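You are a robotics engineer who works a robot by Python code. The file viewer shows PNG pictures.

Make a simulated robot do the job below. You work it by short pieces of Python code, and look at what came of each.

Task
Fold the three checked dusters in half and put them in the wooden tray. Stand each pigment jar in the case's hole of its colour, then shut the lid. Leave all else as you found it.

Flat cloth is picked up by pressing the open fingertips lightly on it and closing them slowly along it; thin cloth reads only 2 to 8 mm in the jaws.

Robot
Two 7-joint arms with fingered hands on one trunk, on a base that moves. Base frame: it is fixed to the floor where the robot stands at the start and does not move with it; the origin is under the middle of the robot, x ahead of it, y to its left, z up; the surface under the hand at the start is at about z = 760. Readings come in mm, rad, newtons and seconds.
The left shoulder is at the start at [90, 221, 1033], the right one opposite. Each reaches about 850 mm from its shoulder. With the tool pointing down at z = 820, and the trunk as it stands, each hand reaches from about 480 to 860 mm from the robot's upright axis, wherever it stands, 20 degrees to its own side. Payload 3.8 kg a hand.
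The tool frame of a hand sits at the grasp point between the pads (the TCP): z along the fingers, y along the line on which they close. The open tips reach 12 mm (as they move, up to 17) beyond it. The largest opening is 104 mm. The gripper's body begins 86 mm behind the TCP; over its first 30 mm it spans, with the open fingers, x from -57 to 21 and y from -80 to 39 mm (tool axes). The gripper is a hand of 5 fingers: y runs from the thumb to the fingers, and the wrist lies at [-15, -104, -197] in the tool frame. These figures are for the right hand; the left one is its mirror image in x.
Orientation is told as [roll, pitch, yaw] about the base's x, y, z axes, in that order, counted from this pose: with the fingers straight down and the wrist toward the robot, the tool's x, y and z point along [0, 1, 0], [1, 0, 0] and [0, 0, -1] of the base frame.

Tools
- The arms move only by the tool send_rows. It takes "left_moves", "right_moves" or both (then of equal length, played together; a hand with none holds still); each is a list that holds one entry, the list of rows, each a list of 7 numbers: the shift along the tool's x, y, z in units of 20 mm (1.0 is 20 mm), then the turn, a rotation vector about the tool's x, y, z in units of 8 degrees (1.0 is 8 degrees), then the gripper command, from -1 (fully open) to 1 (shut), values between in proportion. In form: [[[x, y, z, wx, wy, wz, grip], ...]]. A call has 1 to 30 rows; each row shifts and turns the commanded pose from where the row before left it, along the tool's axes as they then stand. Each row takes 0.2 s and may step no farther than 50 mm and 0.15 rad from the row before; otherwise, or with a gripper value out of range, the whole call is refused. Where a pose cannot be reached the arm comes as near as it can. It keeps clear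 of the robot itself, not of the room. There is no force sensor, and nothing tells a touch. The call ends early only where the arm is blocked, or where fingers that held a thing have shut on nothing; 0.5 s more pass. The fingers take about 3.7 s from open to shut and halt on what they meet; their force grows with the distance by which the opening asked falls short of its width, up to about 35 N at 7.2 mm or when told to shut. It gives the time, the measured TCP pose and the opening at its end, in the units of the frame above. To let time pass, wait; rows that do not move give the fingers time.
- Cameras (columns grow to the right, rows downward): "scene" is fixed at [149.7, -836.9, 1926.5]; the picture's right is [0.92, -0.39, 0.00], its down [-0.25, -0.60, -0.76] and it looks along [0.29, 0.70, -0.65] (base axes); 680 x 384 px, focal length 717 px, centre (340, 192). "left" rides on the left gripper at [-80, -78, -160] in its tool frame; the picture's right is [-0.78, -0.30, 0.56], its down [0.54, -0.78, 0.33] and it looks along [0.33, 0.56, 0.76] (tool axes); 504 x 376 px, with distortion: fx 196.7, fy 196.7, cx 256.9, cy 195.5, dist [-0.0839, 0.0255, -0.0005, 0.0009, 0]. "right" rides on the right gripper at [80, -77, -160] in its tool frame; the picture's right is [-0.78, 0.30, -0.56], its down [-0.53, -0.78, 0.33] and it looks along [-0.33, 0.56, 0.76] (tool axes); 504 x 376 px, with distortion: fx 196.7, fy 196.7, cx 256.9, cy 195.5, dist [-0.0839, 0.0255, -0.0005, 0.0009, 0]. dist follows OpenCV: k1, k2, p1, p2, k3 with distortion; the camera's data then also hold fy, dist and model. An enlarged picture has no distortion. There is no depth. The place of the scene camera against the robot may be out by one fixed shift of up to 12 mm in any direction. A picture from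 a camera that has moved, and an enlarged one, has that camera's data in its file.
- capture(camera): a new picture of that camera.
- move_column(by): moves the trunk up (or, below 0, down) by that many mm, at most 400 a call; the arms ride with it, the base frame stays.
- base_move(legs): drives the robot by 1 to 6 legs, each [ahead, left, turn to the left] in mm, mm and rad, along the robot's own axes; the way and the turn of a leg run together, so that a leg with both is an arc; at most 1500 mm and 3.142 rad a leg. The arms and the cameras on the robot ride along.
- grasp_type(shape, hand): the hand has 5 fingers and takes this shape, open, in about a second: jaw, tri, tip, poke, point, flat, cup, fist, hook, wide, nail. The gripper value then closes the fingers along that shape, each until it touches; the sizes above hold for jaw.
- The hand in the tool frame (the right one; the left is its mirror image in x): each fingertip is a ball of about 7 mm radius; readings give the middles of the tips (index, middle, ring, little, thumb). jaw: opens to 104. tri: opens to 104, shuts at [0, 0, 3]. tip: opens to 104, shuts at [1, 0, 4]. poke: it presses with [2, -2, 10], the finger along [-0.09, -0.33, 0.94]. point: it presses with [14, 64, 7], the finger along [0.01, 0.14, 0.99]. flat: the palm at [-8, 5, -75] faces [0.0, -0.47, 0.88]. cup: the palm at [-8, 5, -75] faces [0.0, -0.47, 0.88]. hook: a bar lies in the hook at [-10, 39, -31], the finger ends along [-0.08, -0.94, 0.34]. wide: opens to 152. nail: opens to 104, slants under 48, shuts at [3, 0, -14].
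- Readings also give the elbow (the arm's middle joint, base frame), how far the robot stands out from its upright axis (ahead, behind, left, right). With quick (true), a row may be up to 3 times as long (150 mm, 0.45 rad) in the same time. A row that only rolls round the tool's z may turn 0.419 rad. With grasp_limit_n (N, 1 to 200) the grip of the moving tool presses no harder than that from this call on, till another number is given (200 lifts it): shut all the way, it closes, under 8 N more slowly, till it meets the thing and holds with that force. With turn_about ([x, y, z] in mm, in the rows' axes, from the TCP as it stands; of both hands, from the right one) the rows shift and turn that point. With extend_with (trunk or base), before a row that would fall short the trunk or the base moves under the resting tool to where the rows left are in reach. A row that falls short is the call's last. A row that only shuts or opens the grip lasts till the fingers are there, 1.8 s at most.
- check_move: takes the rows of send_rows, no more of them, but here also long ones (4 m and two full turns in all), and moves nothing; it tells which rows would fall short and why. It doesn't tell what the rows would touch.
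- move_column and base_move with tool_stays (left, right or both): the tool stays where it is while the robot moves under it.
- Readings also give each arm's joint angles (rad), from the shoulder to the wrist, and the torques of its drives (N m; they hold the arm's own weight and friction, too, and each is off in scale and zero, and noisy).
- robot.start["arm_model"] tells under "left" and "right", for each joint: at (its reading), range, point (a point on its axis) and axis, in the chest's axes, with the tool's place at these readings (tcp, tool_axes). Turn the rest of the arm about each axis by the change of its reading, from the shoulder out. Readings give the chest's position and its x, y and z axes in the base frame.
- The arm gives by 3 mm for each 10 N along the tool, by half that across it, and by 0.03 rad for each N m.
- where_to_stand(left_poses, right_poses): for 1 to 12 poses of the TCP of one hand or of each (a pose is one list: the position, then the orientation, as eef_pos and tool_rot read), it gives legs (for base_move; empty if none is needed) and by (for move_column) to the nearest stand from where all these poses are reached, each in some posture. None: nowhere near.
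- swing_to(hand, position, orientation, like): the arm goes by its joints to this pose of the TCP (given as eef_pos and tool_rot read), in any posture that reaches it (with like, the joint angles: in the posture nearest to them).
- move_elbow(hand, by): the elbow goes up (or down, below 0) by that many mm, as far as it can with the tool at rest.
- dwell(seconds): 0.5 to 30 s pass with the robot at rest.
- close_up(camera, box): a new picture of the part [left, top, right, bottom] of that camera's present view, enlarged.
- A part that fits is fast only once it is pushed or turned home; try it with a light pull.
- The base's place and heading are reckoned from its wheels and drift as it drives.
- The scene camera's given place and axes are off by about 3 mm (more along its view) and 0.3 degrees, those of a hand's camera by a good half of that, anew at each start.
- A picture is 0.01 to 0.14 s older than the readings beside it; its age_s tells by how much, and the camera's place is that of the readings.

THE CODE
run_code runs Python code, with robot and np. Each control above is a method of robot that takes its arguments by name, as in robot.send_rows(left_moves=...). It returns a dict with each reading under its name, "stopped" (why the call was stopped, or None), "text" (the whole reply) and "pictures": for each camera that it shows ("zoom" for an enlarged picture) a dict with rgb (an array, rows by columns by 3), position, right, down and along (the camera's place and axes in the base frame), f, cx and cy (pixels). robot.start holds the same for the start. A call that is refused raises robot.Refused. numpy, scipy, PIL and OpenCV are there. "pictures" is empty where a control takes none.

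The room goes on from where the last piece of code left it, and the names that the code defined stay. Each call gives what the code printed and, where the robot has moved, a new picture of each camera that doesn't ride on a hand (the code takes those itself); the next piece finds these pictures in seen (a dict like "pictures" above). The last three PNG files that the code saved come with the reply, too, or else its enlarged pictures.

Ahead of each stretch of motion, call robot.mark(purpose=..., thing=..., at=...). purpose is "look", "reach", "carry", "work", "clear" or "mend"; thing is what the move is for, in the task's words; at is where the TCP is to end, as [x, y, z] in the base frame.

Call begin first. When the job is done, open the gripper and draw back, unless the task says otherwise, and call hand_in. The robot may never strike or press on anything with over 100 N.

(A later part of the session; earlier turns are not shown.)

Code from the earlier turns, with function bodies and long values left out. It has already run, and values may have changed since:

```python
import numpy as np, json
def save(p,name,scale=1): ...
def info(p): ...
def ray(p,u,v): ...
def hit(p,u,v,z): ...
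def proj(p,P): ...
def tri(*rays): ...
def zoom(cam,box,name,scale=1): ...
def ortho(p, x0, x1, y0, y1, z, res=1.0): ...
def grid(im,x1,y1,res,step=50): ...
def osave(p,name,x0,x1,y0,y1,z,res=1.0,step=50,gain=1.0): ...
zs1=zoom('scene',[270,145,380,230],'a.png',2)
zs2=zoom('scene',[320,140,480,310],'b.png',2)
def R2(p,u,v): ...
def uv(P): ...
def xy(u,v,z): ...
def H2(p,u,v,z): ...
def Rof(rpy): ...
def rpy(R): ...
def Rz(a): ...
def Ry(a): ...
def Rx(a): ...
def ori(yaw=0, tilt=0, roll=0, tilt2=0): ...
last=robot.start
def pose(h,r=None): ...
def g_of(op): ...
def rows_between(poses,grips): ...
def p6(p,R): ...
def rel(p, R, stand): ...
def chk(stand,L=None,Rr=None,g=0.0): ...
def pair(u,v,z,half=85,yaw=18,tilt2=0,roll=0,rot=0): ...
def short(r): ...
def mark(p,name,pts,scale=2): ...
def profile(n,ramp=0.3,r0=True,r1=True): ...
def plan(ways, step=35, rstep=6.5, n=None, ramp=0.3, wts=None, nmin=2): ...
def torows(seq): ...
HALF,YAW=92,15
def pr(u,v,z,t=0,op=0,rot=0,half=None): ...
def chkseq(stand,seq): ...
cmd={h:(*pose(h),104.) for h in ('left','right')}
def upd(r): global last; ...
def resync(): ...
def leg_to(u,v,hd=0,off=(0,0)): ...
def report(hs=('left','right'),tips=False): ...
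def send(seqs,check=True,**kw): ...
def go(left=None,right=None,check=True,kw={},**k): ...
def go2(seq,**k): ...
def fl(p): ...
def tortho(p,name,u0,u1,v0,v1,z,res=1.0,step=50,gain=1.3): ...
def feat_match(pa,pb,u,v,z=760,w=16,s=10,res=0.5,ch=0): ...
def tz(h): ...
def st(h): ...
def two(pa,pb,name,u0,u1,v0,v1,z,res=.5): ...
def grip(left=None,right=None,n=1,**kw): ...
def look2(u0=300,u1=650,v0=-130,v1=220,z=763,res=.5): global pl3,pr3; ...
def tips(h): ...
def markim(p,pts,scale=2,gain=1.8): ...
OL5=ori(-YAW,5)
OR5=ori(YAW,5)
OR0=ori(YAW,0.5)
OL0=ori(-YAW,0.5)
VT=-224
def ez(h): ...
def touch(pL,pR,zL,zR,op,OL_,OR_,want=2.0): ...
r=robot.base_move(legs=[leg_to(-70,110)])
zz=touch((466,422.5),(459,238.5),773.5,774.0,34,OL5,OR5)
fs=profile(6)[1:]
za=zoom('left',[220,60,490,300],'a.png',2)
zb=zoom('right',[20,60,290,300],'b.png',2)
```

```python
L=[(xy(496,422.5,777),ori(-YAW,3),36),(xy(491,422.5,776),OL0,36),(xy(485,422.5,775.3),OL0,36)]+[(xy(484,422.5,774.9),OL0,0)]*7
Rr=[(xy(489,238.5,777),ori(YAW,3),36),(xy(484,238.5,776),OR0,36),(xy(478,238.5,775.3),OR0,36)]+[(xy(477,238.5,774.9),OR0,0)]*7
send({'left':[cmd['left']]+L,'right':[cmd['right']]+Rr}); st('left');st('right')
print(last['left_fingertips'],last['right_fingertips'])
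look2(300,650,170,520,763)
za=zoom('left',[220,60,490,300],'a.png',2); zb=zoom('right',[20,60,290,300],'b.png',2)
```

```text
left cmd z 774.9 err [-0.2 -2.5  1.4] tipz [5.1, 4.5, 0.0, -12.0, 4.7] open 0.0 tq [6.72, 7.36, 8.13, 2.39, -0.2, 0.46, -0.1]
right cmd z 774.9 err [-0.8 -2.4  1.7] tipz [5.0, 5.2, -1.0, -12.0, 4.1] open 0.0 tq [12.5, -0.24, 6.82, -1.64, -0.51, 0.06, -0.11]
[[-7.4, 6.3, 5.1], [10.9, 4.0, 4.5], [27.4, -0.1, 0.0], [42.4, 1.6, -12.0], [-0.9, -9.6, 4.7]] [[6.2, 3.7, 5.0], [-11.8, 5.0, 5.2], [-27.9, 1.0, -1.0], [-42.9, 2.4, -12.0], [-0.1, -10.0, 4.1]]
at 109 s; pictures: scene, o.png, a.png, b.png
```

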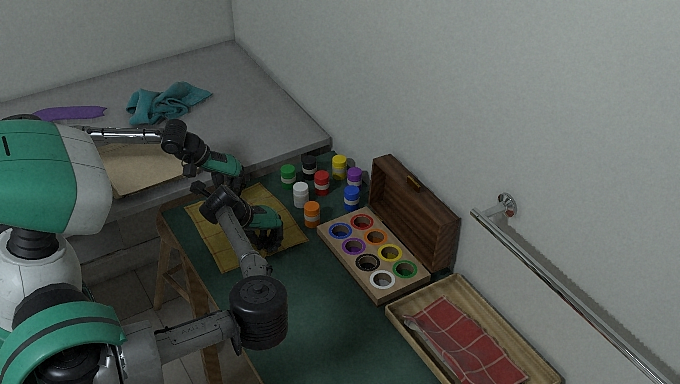

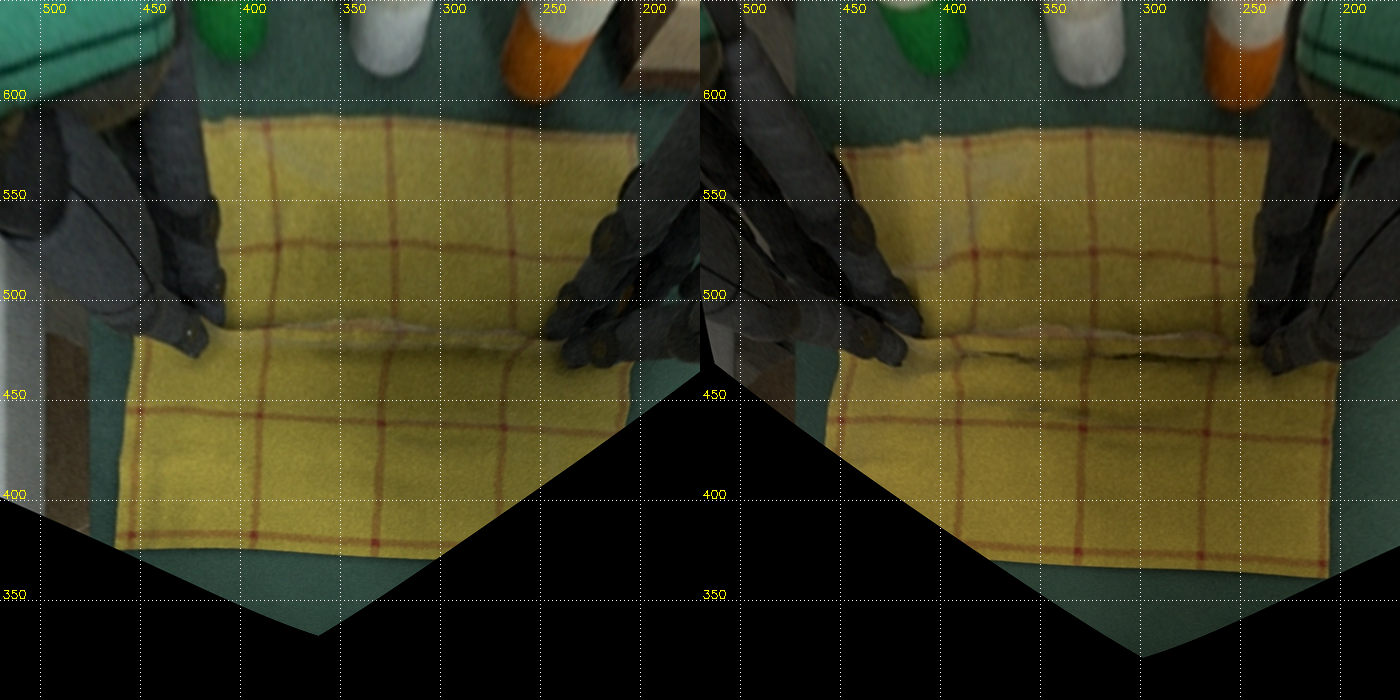

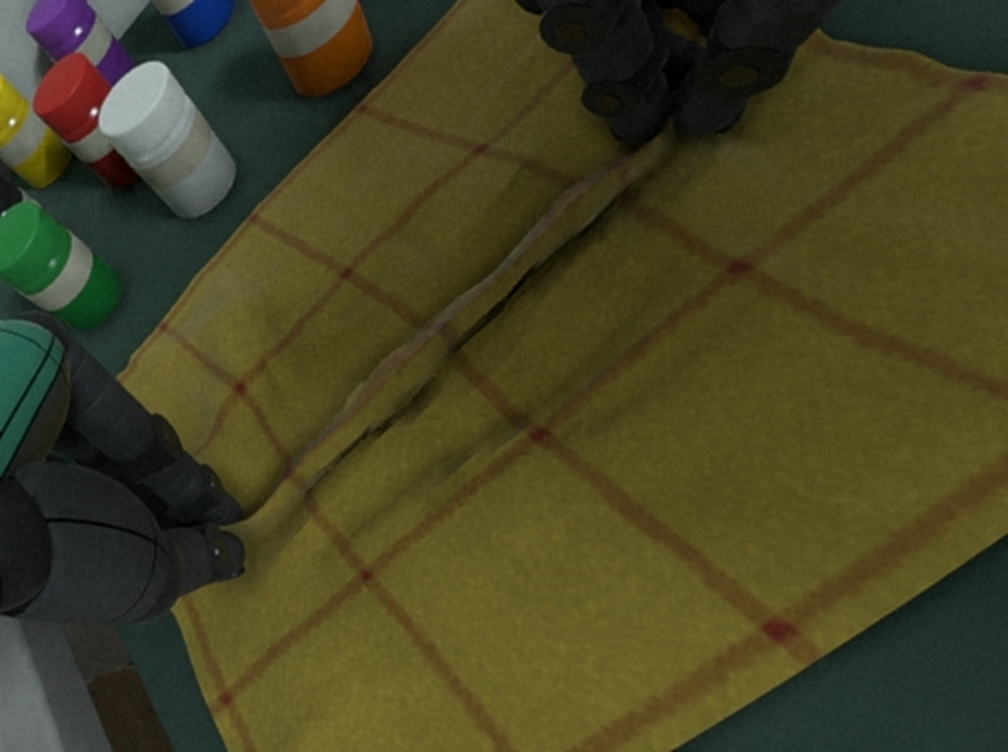

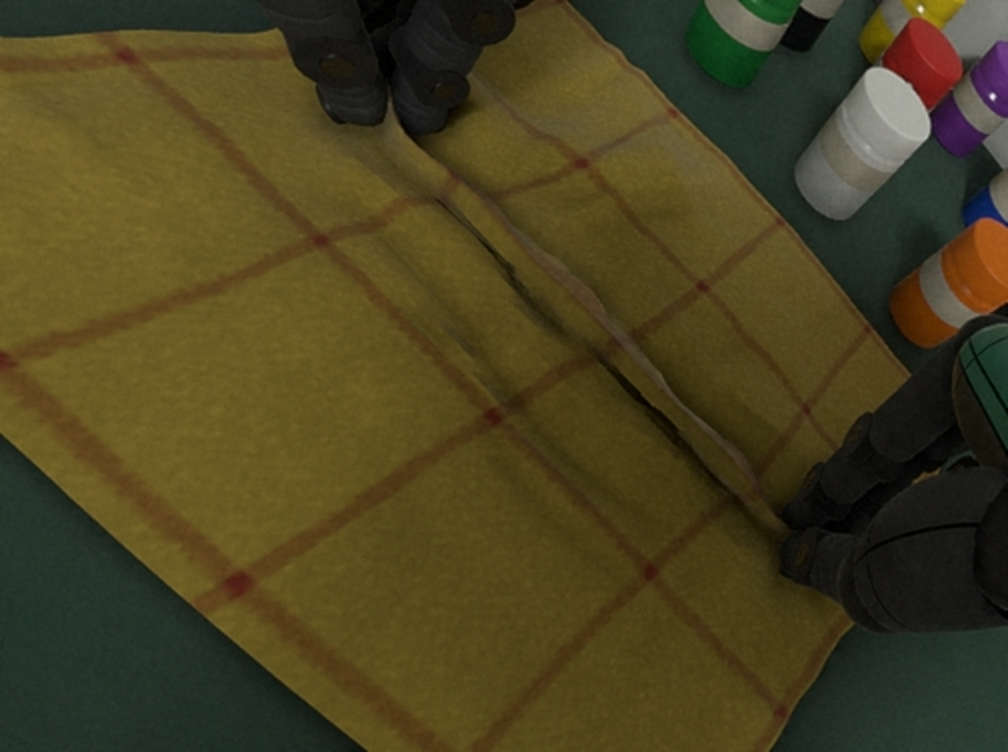

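```python
robot.mark(purpose='carry',thing='yellow checked duster',at=fl(pr(660,VT,808)[1][0]))
go2([pr(480,328,835,1,rot=-1),pr(482,270,925,4),pr(490,110,945,6)],step=22); report()
pj_l=robot.capture(camera='left')['pictures']['left']; pj_r=robot.capture(camera='right')['pictures']['right']
save(pj_l,'a.png',2); save(pj_r,'b.png',2)
print(last['left_fingertips'],last['right_fingertips'])
```

```text
rows 20 t 113.9
left uv [489.5 198.  945.1] err [-0.5 -4.   0.1] rot err deg [ 0.3  0.2 -0.2] open 0.0 q [1.47, 0.7, -0.84, 2.05, 0.9, -1.65, 0.77]
right uv [489.6  14.4 944.5] err [-0.4 -3.6 -0.5] rot err deg [ 0. -0.  0.] open 0.0 q [1.96, 0.85, -1.39, 2.05, -2.01, 1.34, -2.19]
[[-4.9, 4.2, 4.8], [11.3, 2.9, 3.8], [27.4, -0.1, 0.0], [42.4, 1.6, -12.0], [0.6, -8.4, 3.4]] [[3.7, 5.6, 5.3], [-10.9, 4.1, 4.2], [-27.9, -0.4, 0.2], [-42.9, 2.4, -12.0], [-2.0, -7.0, 3.5]]
at 114 s; pictures: scene, a.png, b.png
```

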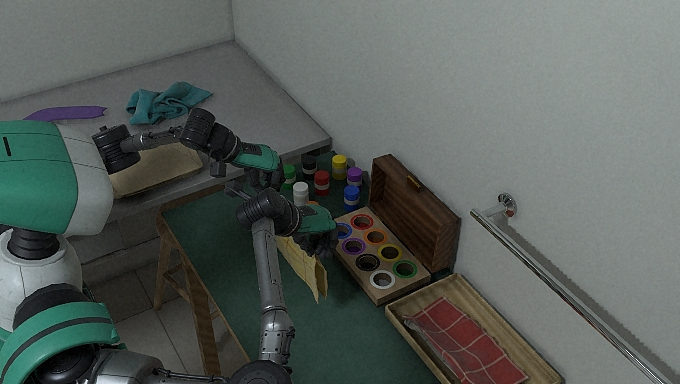

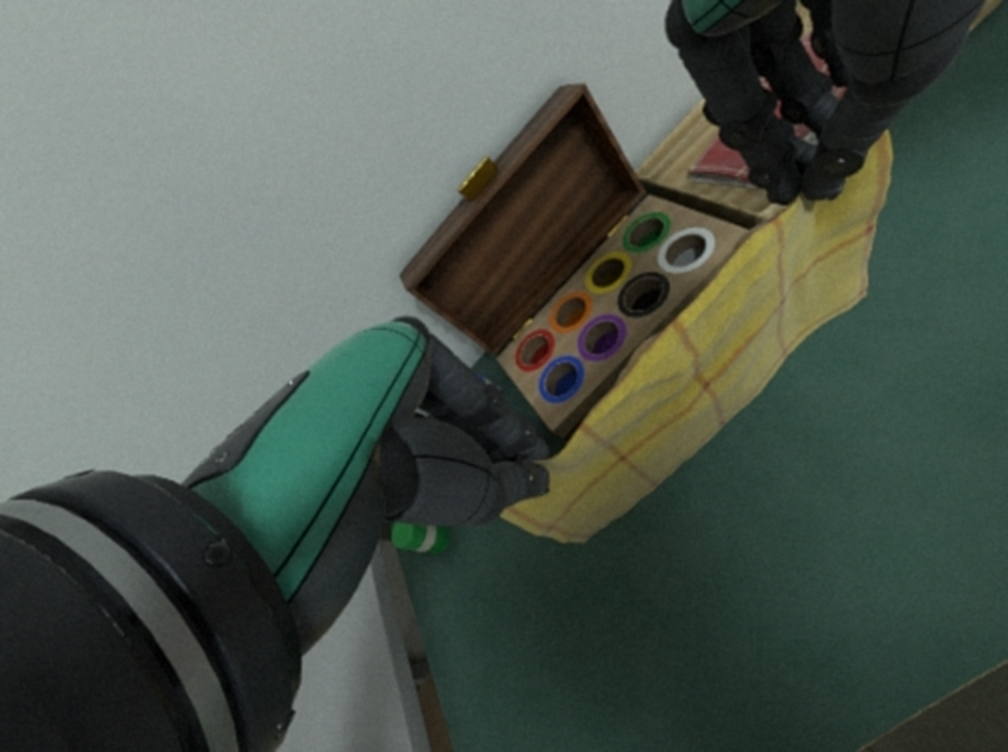

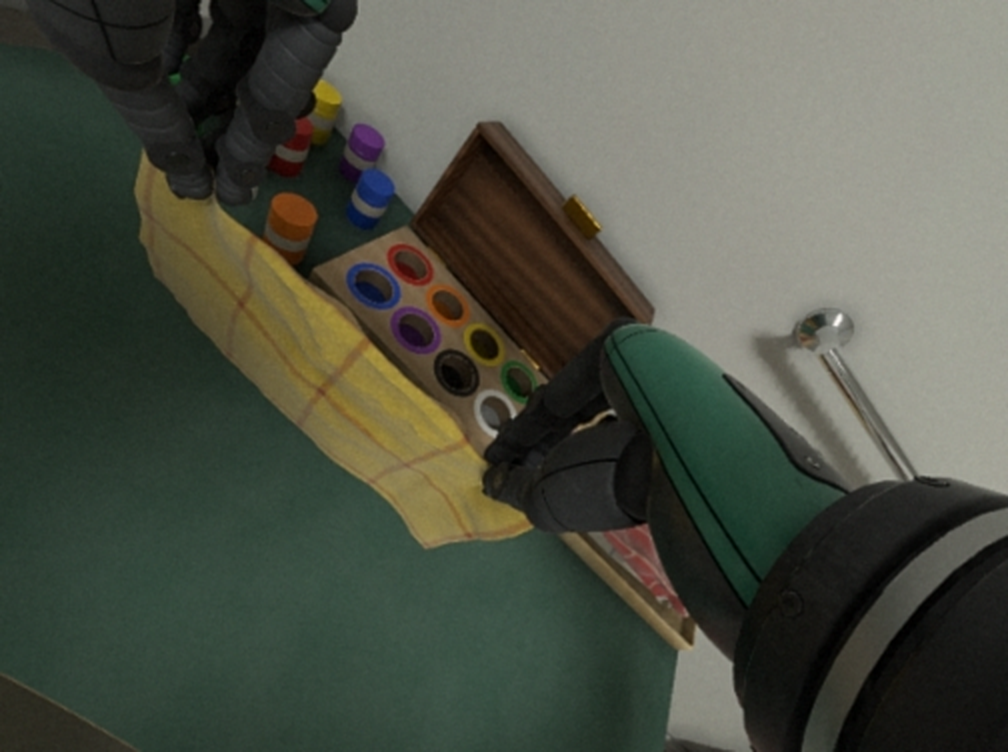

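```python
r=robot.base_move(legs=[leg_to(-65,-100)]); upd(r); resync(); print(last['robot x, y, heading'],uv([*last['robot x, y, heading'][:2],0])); report()
print(last['left_fingertips'],last['right_fingertips'])
look2(550,830,-420,0,770,0.6)
```

```text
[-46.2, -111.5, 0.135] [ -61.1 -104.1    0. ]
left uv [490.8  -5.6 945.2] err [0. 0. 0.] rot err deg [0. 0. 0.] open 0.0 q [1.47, 0.7, -0.84, 2.05, 0.9, -1.65, 0.77]
right uv [ 492.1 -189.2  944.4] err [0. 0. 0.] rot err deg [0. 0. 0.] open 0.0 q [1.96, 0.85, -1.39, 2.04, -2.0, 1.34, -2.19]
[[-4.9, 4.2, 4.8], [11.3, 2.9, 3.8], [27.4, -0.1, 0.0], [42.4, 1.6, -12.0], [0.6, -8.4, 3.4]] [[3.7, 5.6, 5.3], [-10.9, 4.1, 4.2], [-27.9, -0.4, 0.2], [-42.9, 2.4, -12.0], [-2.0, -7.0, 3.5]]
at 117 s; pictures: scene, o.png
```

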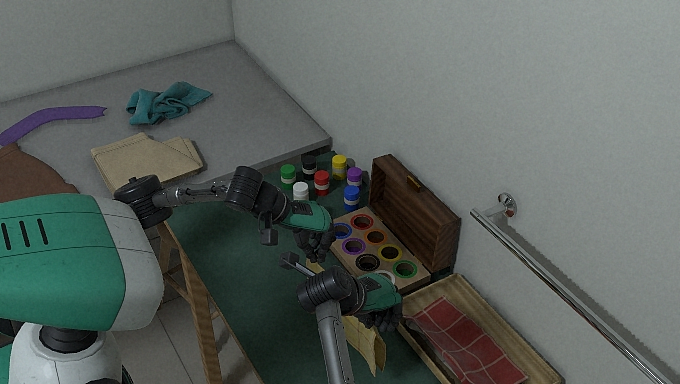

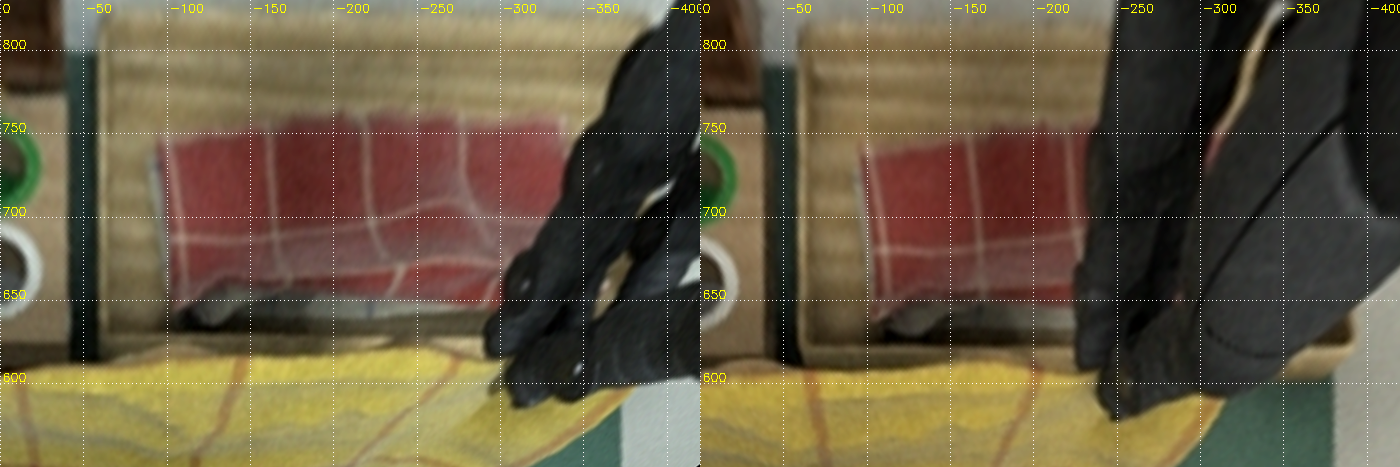

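```python
VT=-222
go2([pr(560,-185,945,14),pr(650,-220,943,23),pr(725,VT,922,31),pr(762,VT,906,33)],step=20); report()
za=zoom('left',[200,60,490,376],'a.png',2); zb=zoom('right',[20,60,310,376],'b.png',2)
zs=zoom('scene',[370,230,590,384],'c.png',2)
```

```text
rows 21 t 122.2
left uv [ 762.1 -129.1  906.1] err [0.1 0.9 0.1] rot err deg [ 0.1 -0.1 -0.2] open 0.0 q [1.61, 0.05, -1.1, 0.88, 0.29, -0.77, 0.7]
right uv [ 762.  -312.   906.8] err [-0.   2.   0.8] rot err deg [ 0.3  0.1 -0.1] open 0.0 q [1.75, 0.68, -1.43, 1.18, -2.33, 0.51, -2.59]
at 122 s; pictures: scene, a.png, b.png, c.png
```

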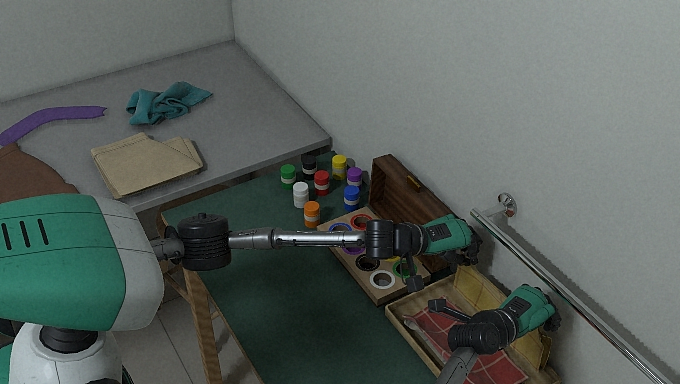

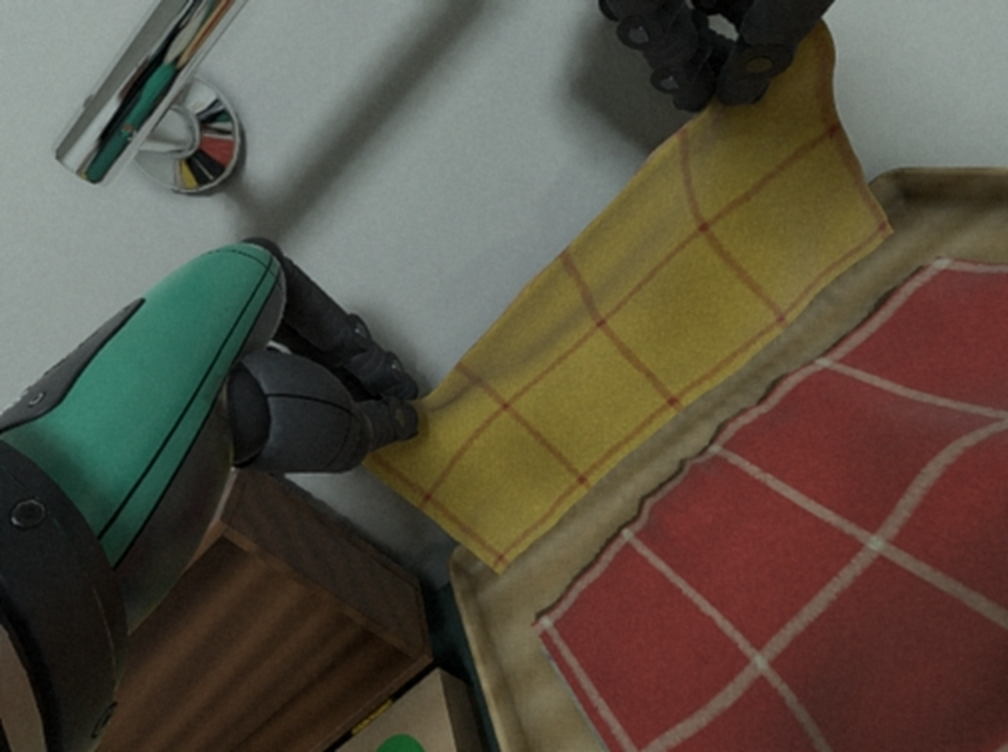

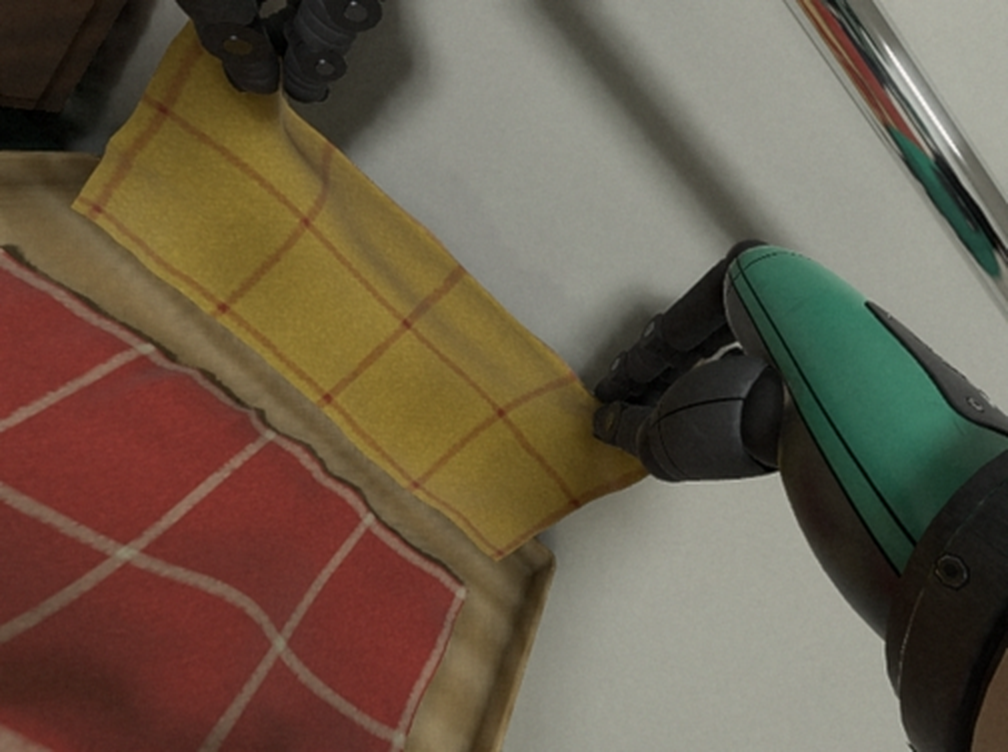

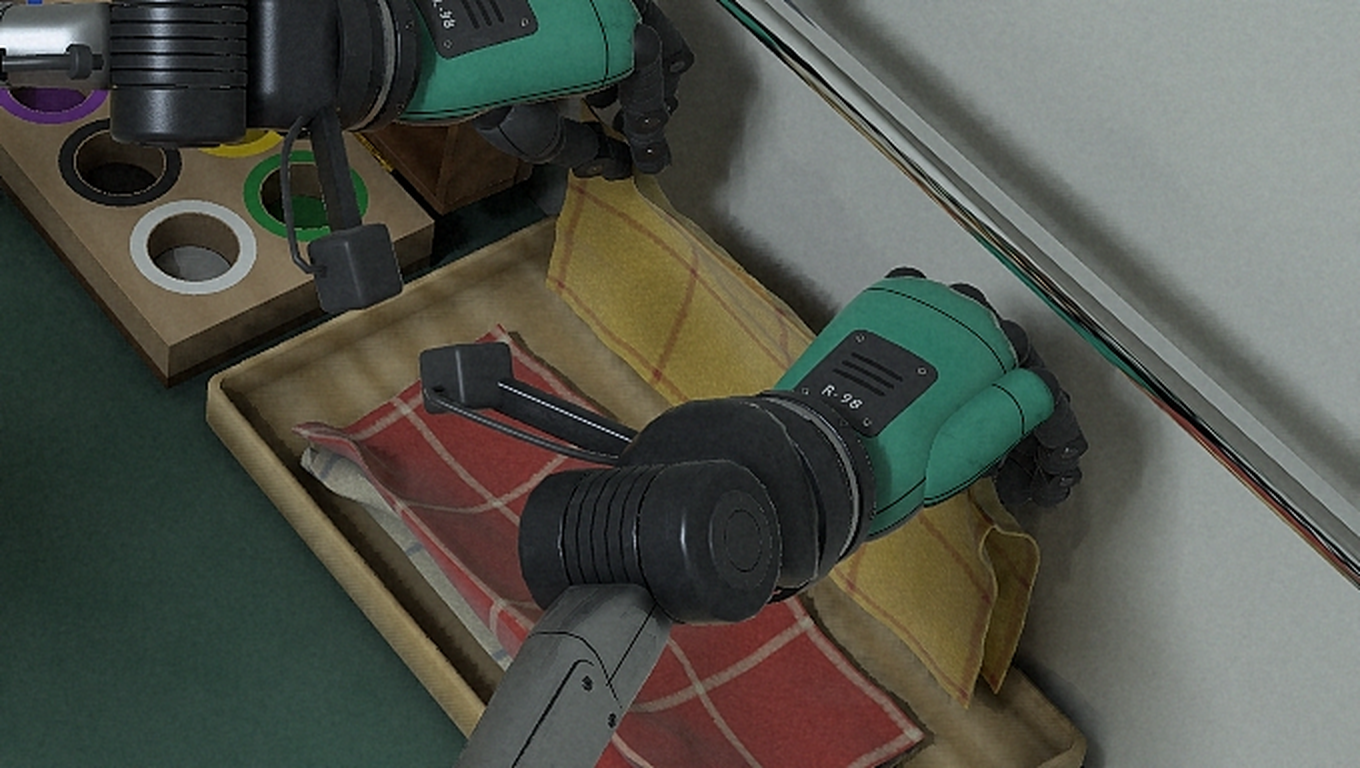

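```python
VT=-224
go2([pr(759,VT,888,33),pr(741,VT,872,32),pr(719,VT,853,31),pr(696,VT,834,29),pr(676,VT,819,27),pr(660,VT,811,26)],step=13); report()
za=zoom('left',[200,60,490,376],'a.png',2); zb=zoom('right',[20,60,310,376],'b.png',2)
zs=zoom('scene',[370,230,590,384],'c.png',2)
```

```text
rows 15 t 125.7
left uv [ 660.7 -130.7  810.9] err [ 0.7  1.3 -0.1] rot err deg [ 0.1 -0.3  0. ] open 0.0 q [1.38, 0.27, -1.18, 1.39, 0.21, -1.0, 0.89]
right uv [ 659.9 -314.7  812.3] err [-0.1  1.3  1.3] rot err deg [-0.1 -0.3 -0.1] open 0.0 q [1.54, 0.93, -1.4, 1.63, -2.58, 0.63, -2.31]
at 126 s; pictures: scene, a.png, b.png, c.png
```

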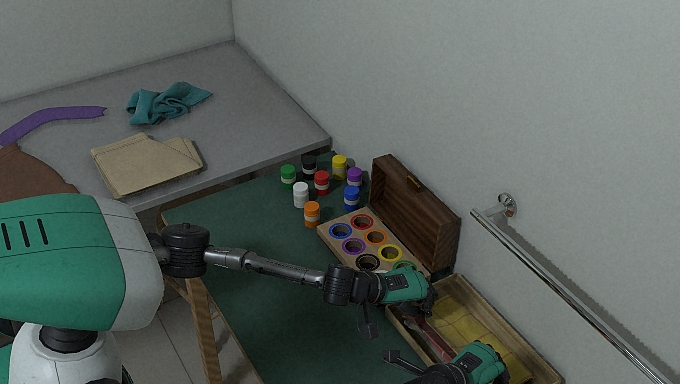

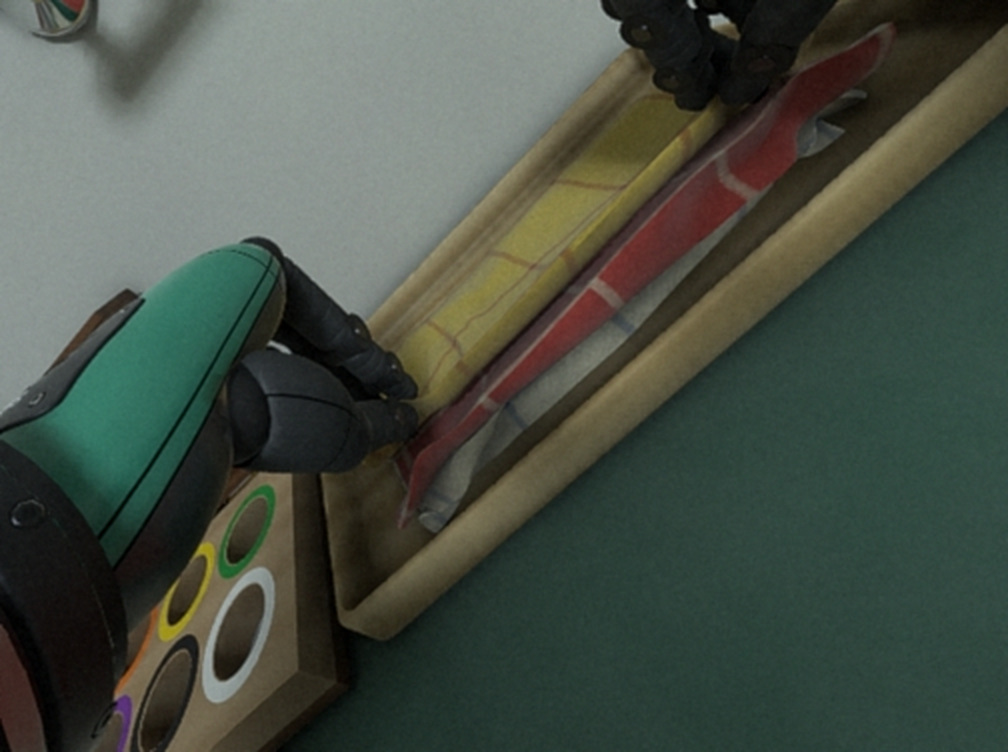

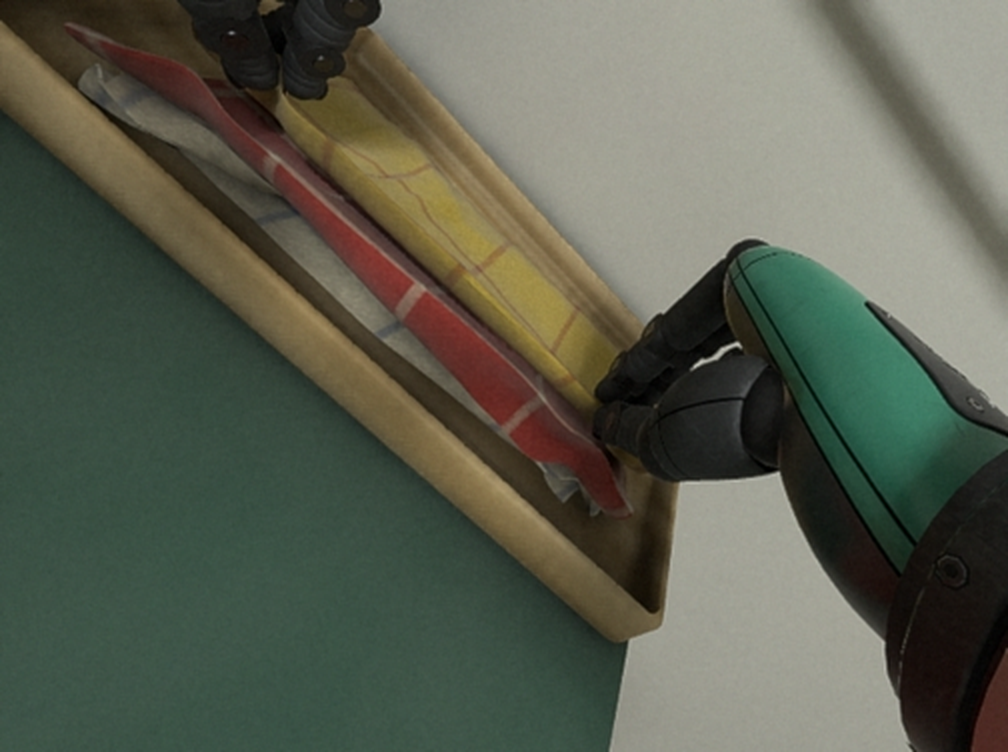

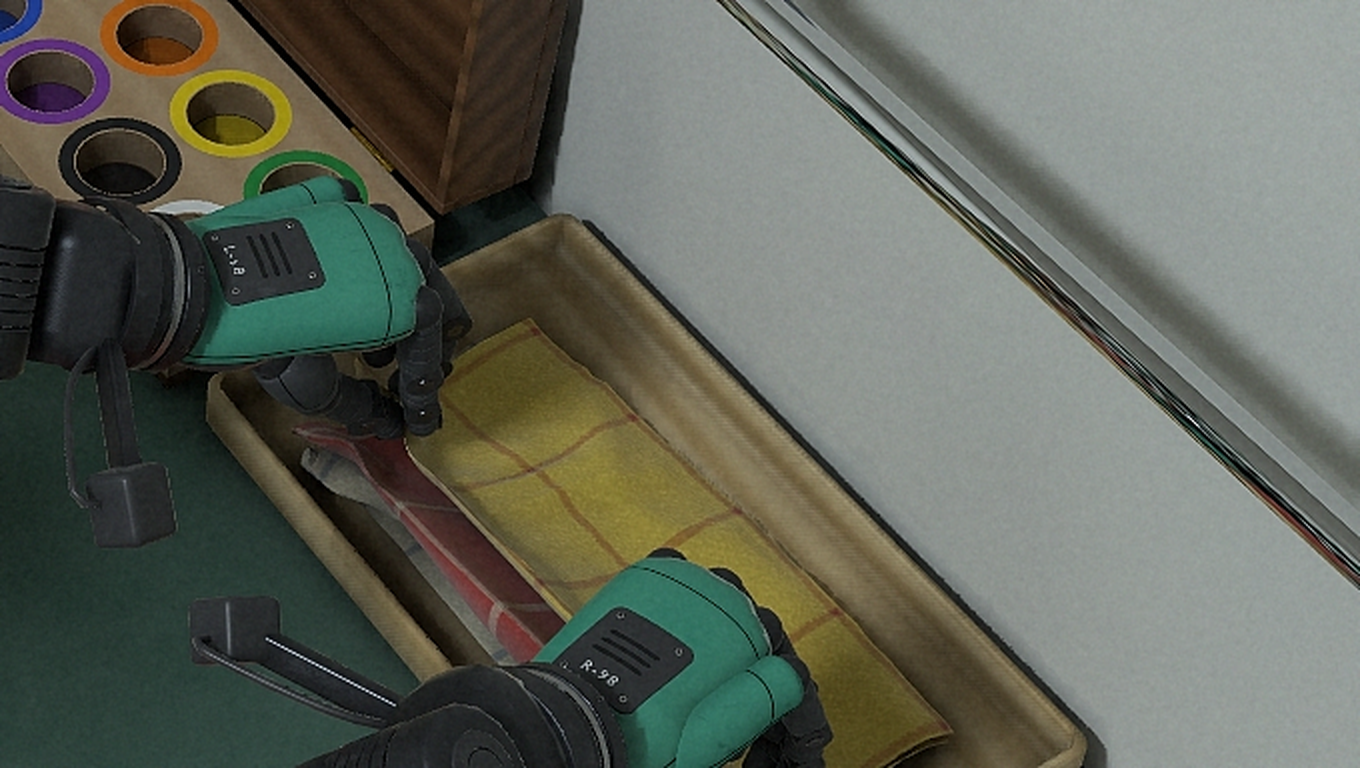

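```python
go2([pr(658,VT,806,25)],n=2)
robot.mark(purpose='clear',thing='yellow checked duster',at=fl(xy(440,-350,920)))
seq=[pr(658,VT,806,25,6),pr(657,VT,808,23,12),pr(656,VT,811,21,18),pr(654,VT,816,19,24),pr(651,VT,824,17,29),pr(646,VT,835,15,34),pr(637,VT,849,12,39)]
L=[s[0] for s in seq]; Rr=[s[1] for s in seq]
fs=1-(1-np.linspace(0,1,11)[1:])**1.8
for f in fs:
    L.append((xy(637-67*f,-132+112*f,849+81*min(1,f*1.3)),ori(-15+10*f,0,0,12-6*f),39+25*f))
    Rr.append((xy(637-197*f,-316-34*f,849+71*min(1,f*1.3)),ori(15,0,0,12-12*f),39+25*f))
send({'left':[cmd['left']]+L,'right':[cmd['right']]+Rr}); report()
zb=zoom('right',[90,60,290,260],'b.png',2)
zs=zoom('scene',[370,230,590,384],'c.png',2)
za=zoom('left',[220,40,440,260],'a.png',2)
```

```text
rows 2 t 126.4
left uv [569.9 -18.4 929.9] err [-0.1  1.6 -0.1] rot err deg [ 0.  -0.2  0.1] open 62.9 q [1.5, 0.52, -0.91, 1.74, 0.72, -1.6, 0.8]
right uv [ 440.4 -349.6  921.3] err [0.4 0.4 1.3] rot err deg [-0.1 -0.1 -0. ] open 61.8 q [1.84, 1.39, -1.29, 2.2, -1.76, 1.24, -2.56]
at 131 s; pictures: scene, b.png, c.png, a.png
```

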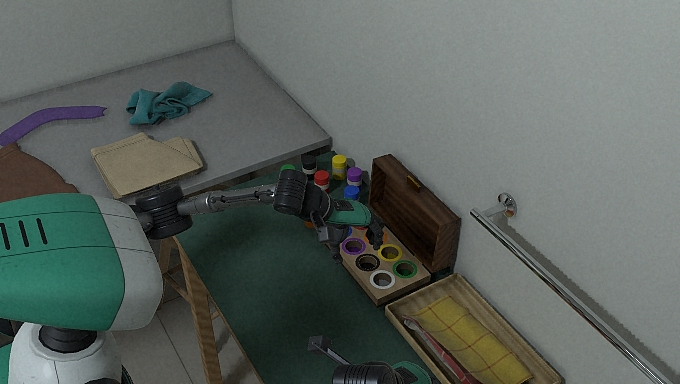

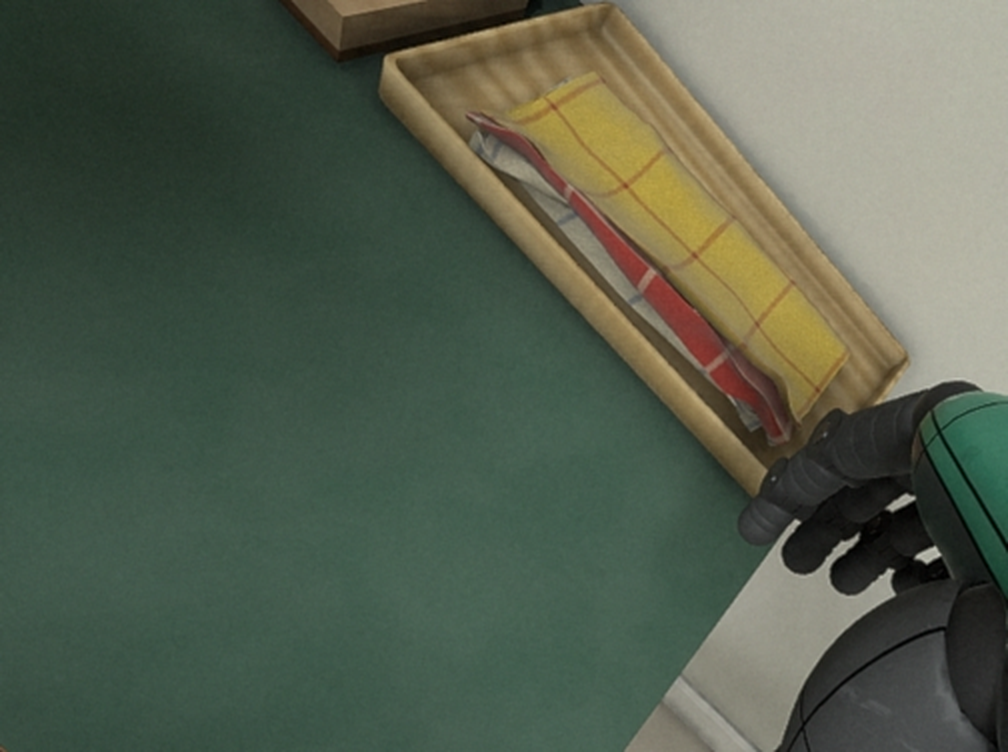

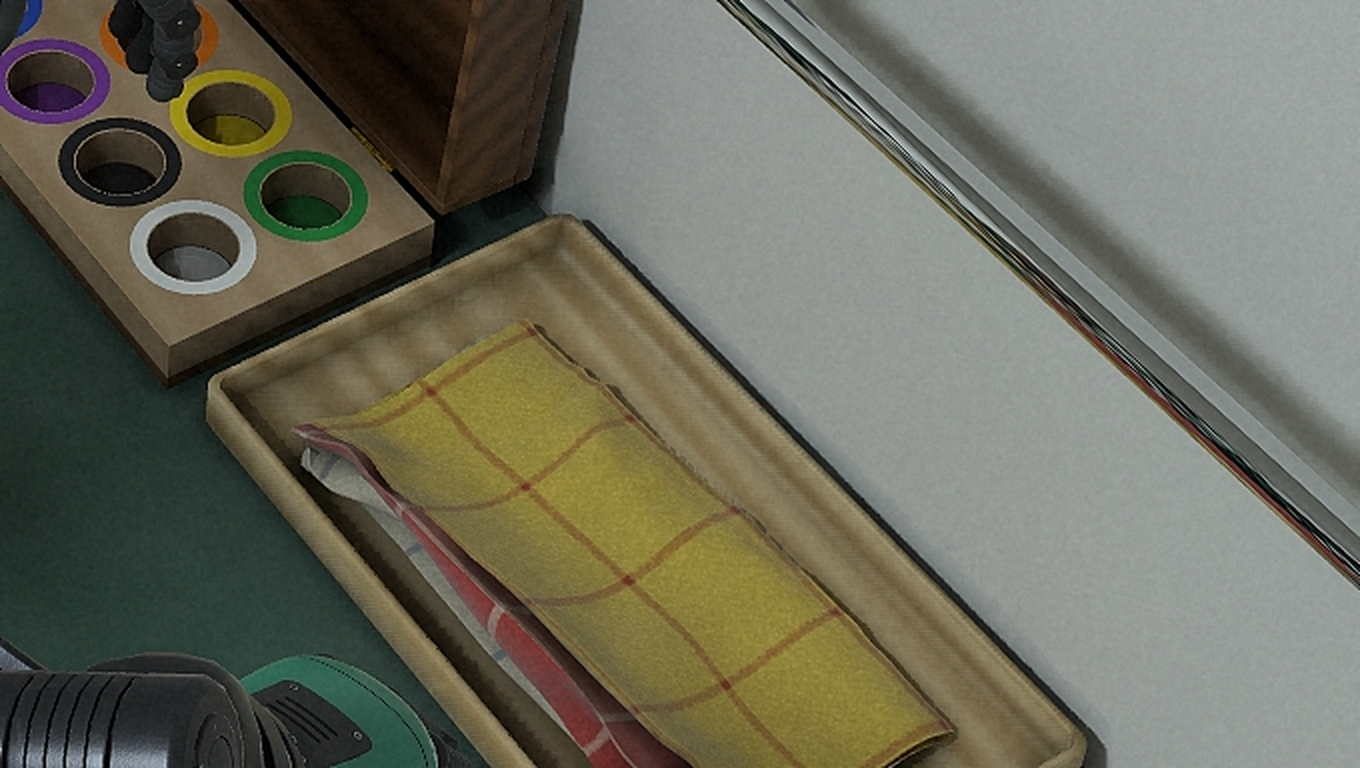

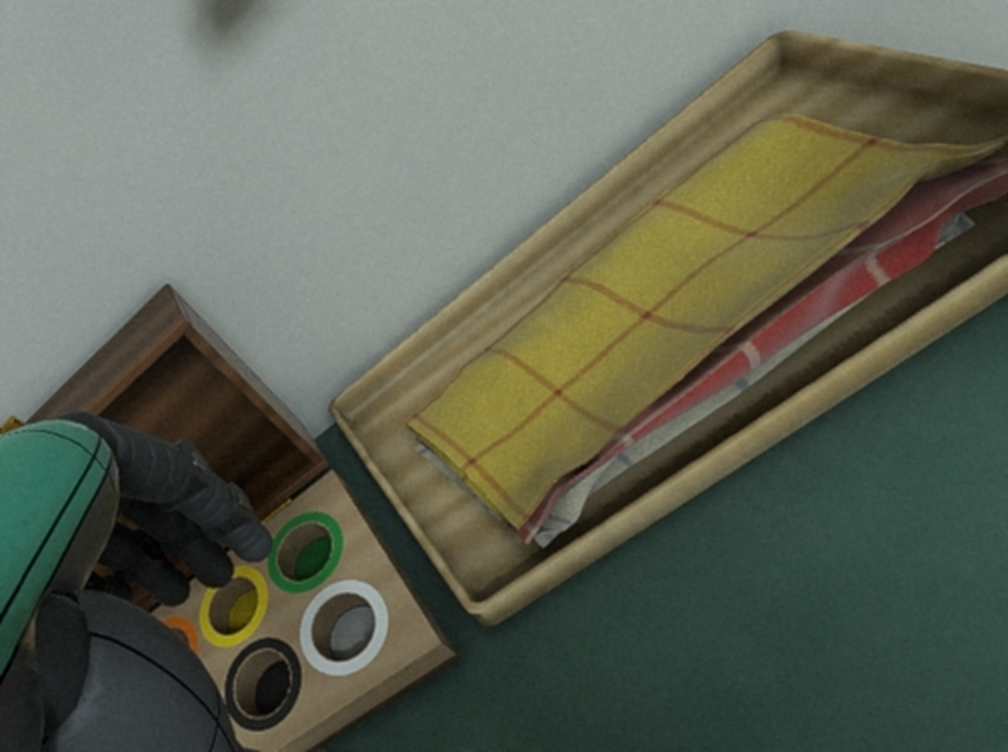

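```python
tops={'green':(344,214),'black':(539,132),'yellow':(811,126),'red':(651,270),'purple':(949,239),'blue':(922,406),'white':(460,374),'orange':(561,548)}
Pb=H2(zs1,654,421,760); 
for z in (810,815,820,825): print(z,uv(H2(zs1,651,270,z)),uv(Pb))
for z in (816,):
    for k,q in tops.items(): print(k,uv(H2(zs1,*q,z)))
d=lambda p,a,b,z: np.linalg.norm(H2(p,*a,z)-H2(p,*b,z))
print('jar dia',d(zs1,(585,270),(718,270),816),'hole dia',d(zs1,(937,695),(1093,695),787))
print('wall line',uv(H2(zs1,759,47,760)),uv(H2(zs1,1082,378,760)))
for k,q in {'red':(508,370),'orange':(569,438),'yellow':(634,509),'green':(702,584),'white':(601,630)}.items(): print('hole',k,uv(H2(zs2,*q,787)))
print('lid',[uv(H2(zs2,*q,z)) for q,z in [((558,87),925),((864,391),925),((640,62),923),((951,352),923),((537,290),790),((829,600),790)]])
```

```text
810 [689.3 343.5 810. ] [686.9 339.3 760. ]
815 [686.3 338.2 815. ] [686.9 339.3 760. ]
820 [683.4 332.8 820. ] [686.9 339.3 760. ]
825 [680.5 327.5 825. ] [686.9 339.3 760. ]
green [625.6 400.9 816. ]
black [688.8 405.4 816. ]
yellow [755.1 369.2 816. ]
red [685.8 337.1 816. ]
purple [762.  307.3 816. ]
blue [719.3 251.5 816. ]
white [620.7 325.1 816. ]
orange [610.2 250.9 816. ]
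jar dia 35.95228036972541 hole dia 40.12537213772823
wall line [797.6 471.1 760. ] [798.5 294.5 760. ]
hole red [698.  170.8 787. ]
hole orange [697.9 112.7 787. ]
hole yellow [698.3  54.6 787. ]
hole green [698.5  -3.9 787. ]
hole white [640.6  -3.9 787. ]
lid [array([748.8, 210. , 925. ]), array([747.6, -46.1, 925. ]), array([797. , 208.2, 923. ]), array([798.7, -43.9, 923. ]), array([742.1, 212.6, 790. ]), array([742.8, -45.5, 790. ])]
at 131 s; pictures: none, as the robot has not moved
```

```python
JAR={'green':(626,402),'black':(689,406),'yellow':(756,370),'red':(686,338),'purple':(763,308),'blue':(720,252),'white':(621,326),'orange':(611,252)}
HOLE={'red':(698.2,170.8),'orange':(698.2,112.7),'yellow':(698.2,54.6),'green':(698.2,-3.7),'blue':(640.3,170.8),'purple':(640.3,112.7),'black':(640.3,54.6),'white':(640.3,-3.7)}
def jo(yaw,tilt=0,roll=0): return ori(yaw,tilt,roll)
Rt=jo(-65,0,35); print(uv(Rt@np.array([15,-104,-197.])),uv(jo(-65,0,-35)@np.array([15,-104,-197.])))
def chk1(stand,seq): return short(chk(stand,seq,None))
P_=lambda d,k,z: xy(*d[k],z)
for stn in [(0,70,0),(-20,80,0),(10,100,0)]:
    for sgn in (1,):
        seq=[(xy(600,240,900),jo(-10,5)),(P_(JAR,'orange',805),jo(-10,5)),(P_(HOLE,'orange',860),jo(-5,5)),(P_(HOLE,'orange',808),jo(-5,5)),
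         (P_(JAR,'green',860),jo(-10,5)),(P_(JAR,'green',805),jo(-10,5)),(P_(HOLE,'green',860),jo(-10,5)),(P_(HOLE,'green',808),jo(-10,5)),
         (P_(JAR,'white',860),jo(-10)),(P_(HOLE,'white',860),jo(-40)),(P_(HOLE,'white',808),jo(-40)),(P_(JAR,'black',860),jo(-20)),(P_(JAR,'black',805),jo(-20)),
         (P_(JAR,'yellow',860),jo(-60,0,35)),(P_(JAR,'yellow',805),jo(-60,0,35)),(P_(HOLE,'yellow',860),jo(-25,0,35)),(P_(HOLE,'yellow',808),jo(-25,0,35)),
         (P_(JAR,'purple',860),jo(-65,0,35)),(P_(JAR,'purple',805),jo(-65,0,35)),(P_(HOLE,'purple',860),jo(-45,0,35)),(P_(HOLE,'purple',808),jo(-45,0,35))]
        print(stn,chk1(stn,seq))
```

```text
[-135.2   51.7  170. ] [ 69.6 147.2 152.8]
(0, 70, 0) every row is in reach

(-20, 80, 0) every row is in reach

(10, 100, 0) every row is in reach
at 131 s; pictures: scene
```

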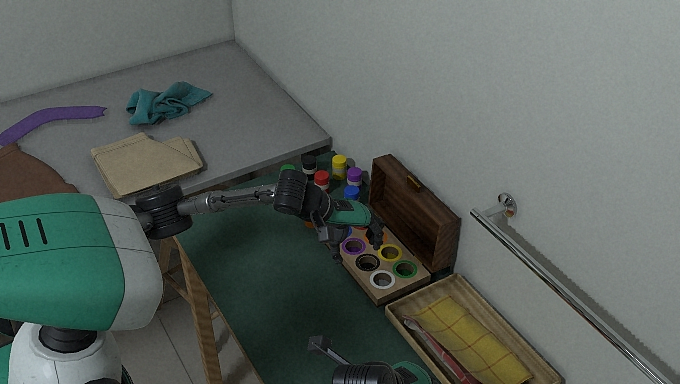

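```python
robot.mark(purpose='reach',thing='orange pigment jar',at=fl(P_(JAR,'orange',805)))
r=robot.base_move(legs=[leg_to(-15,75)]); upd(r); resync(); print(uv([*last['robot x, y, heading'][:2],0]),last['robot x, y, heading'])
r=robot.grasp_type(shape='tri',hand='left'); upd(r); cmd['left']=(*pose('left'),104.); report(tips=True)
zl_a=zoom('left',[190,130,350,330],'a.png',2); pl4=robot.capture(camera='left')['pictures']['left']; save(pl4,'l.png',2)
zs=zoom('scene',[270,130,440,270],'c.png',2)
```

```text
[-14.9  80.9   0. ] [-25.9, 78.1, 0.142]
left uv [615.8 159.  929.9] err [0. 0. 0.] rot err deg [0. 0. 0.] open 98.4 q [1.5, 0.52, -0.91, 1.74, 0.72, -1.6, 0.8]
   tips [[-9.2, 57.9, 3.0], [9.2, 58.9, 4.4], [25.8, -8.1, -50.0], [36.6, -9.0, -55.3], [0.0, -58.7, 2.5]] 
   tq [11.53, -0.64, 7.17, 3.47, -0.43, 0.54, -0.08]
right uv [ 485.9 -171.6  921.2] err [-0.3 -0.9  0.1] rot err deg [-0.1  0.   0. ] open 61.8 q [1.84, 1.39, -1.29, 2.2, -1.76, 1.24, -2.56]
   tips [[6.5, 38.5, 4.6], [-11.3, 38.5, 3.9], [-27.5, 39.3, 0.5], [-43.1, 40.7, -12.3], [-0.1, -38.4, 2.9]] 
   tq [8.21, 0.32, 8.2, -2.44, -0.39, -0.7, -0.08]
at 134 s; pictures: scene, a.png, l.png, c.png
```

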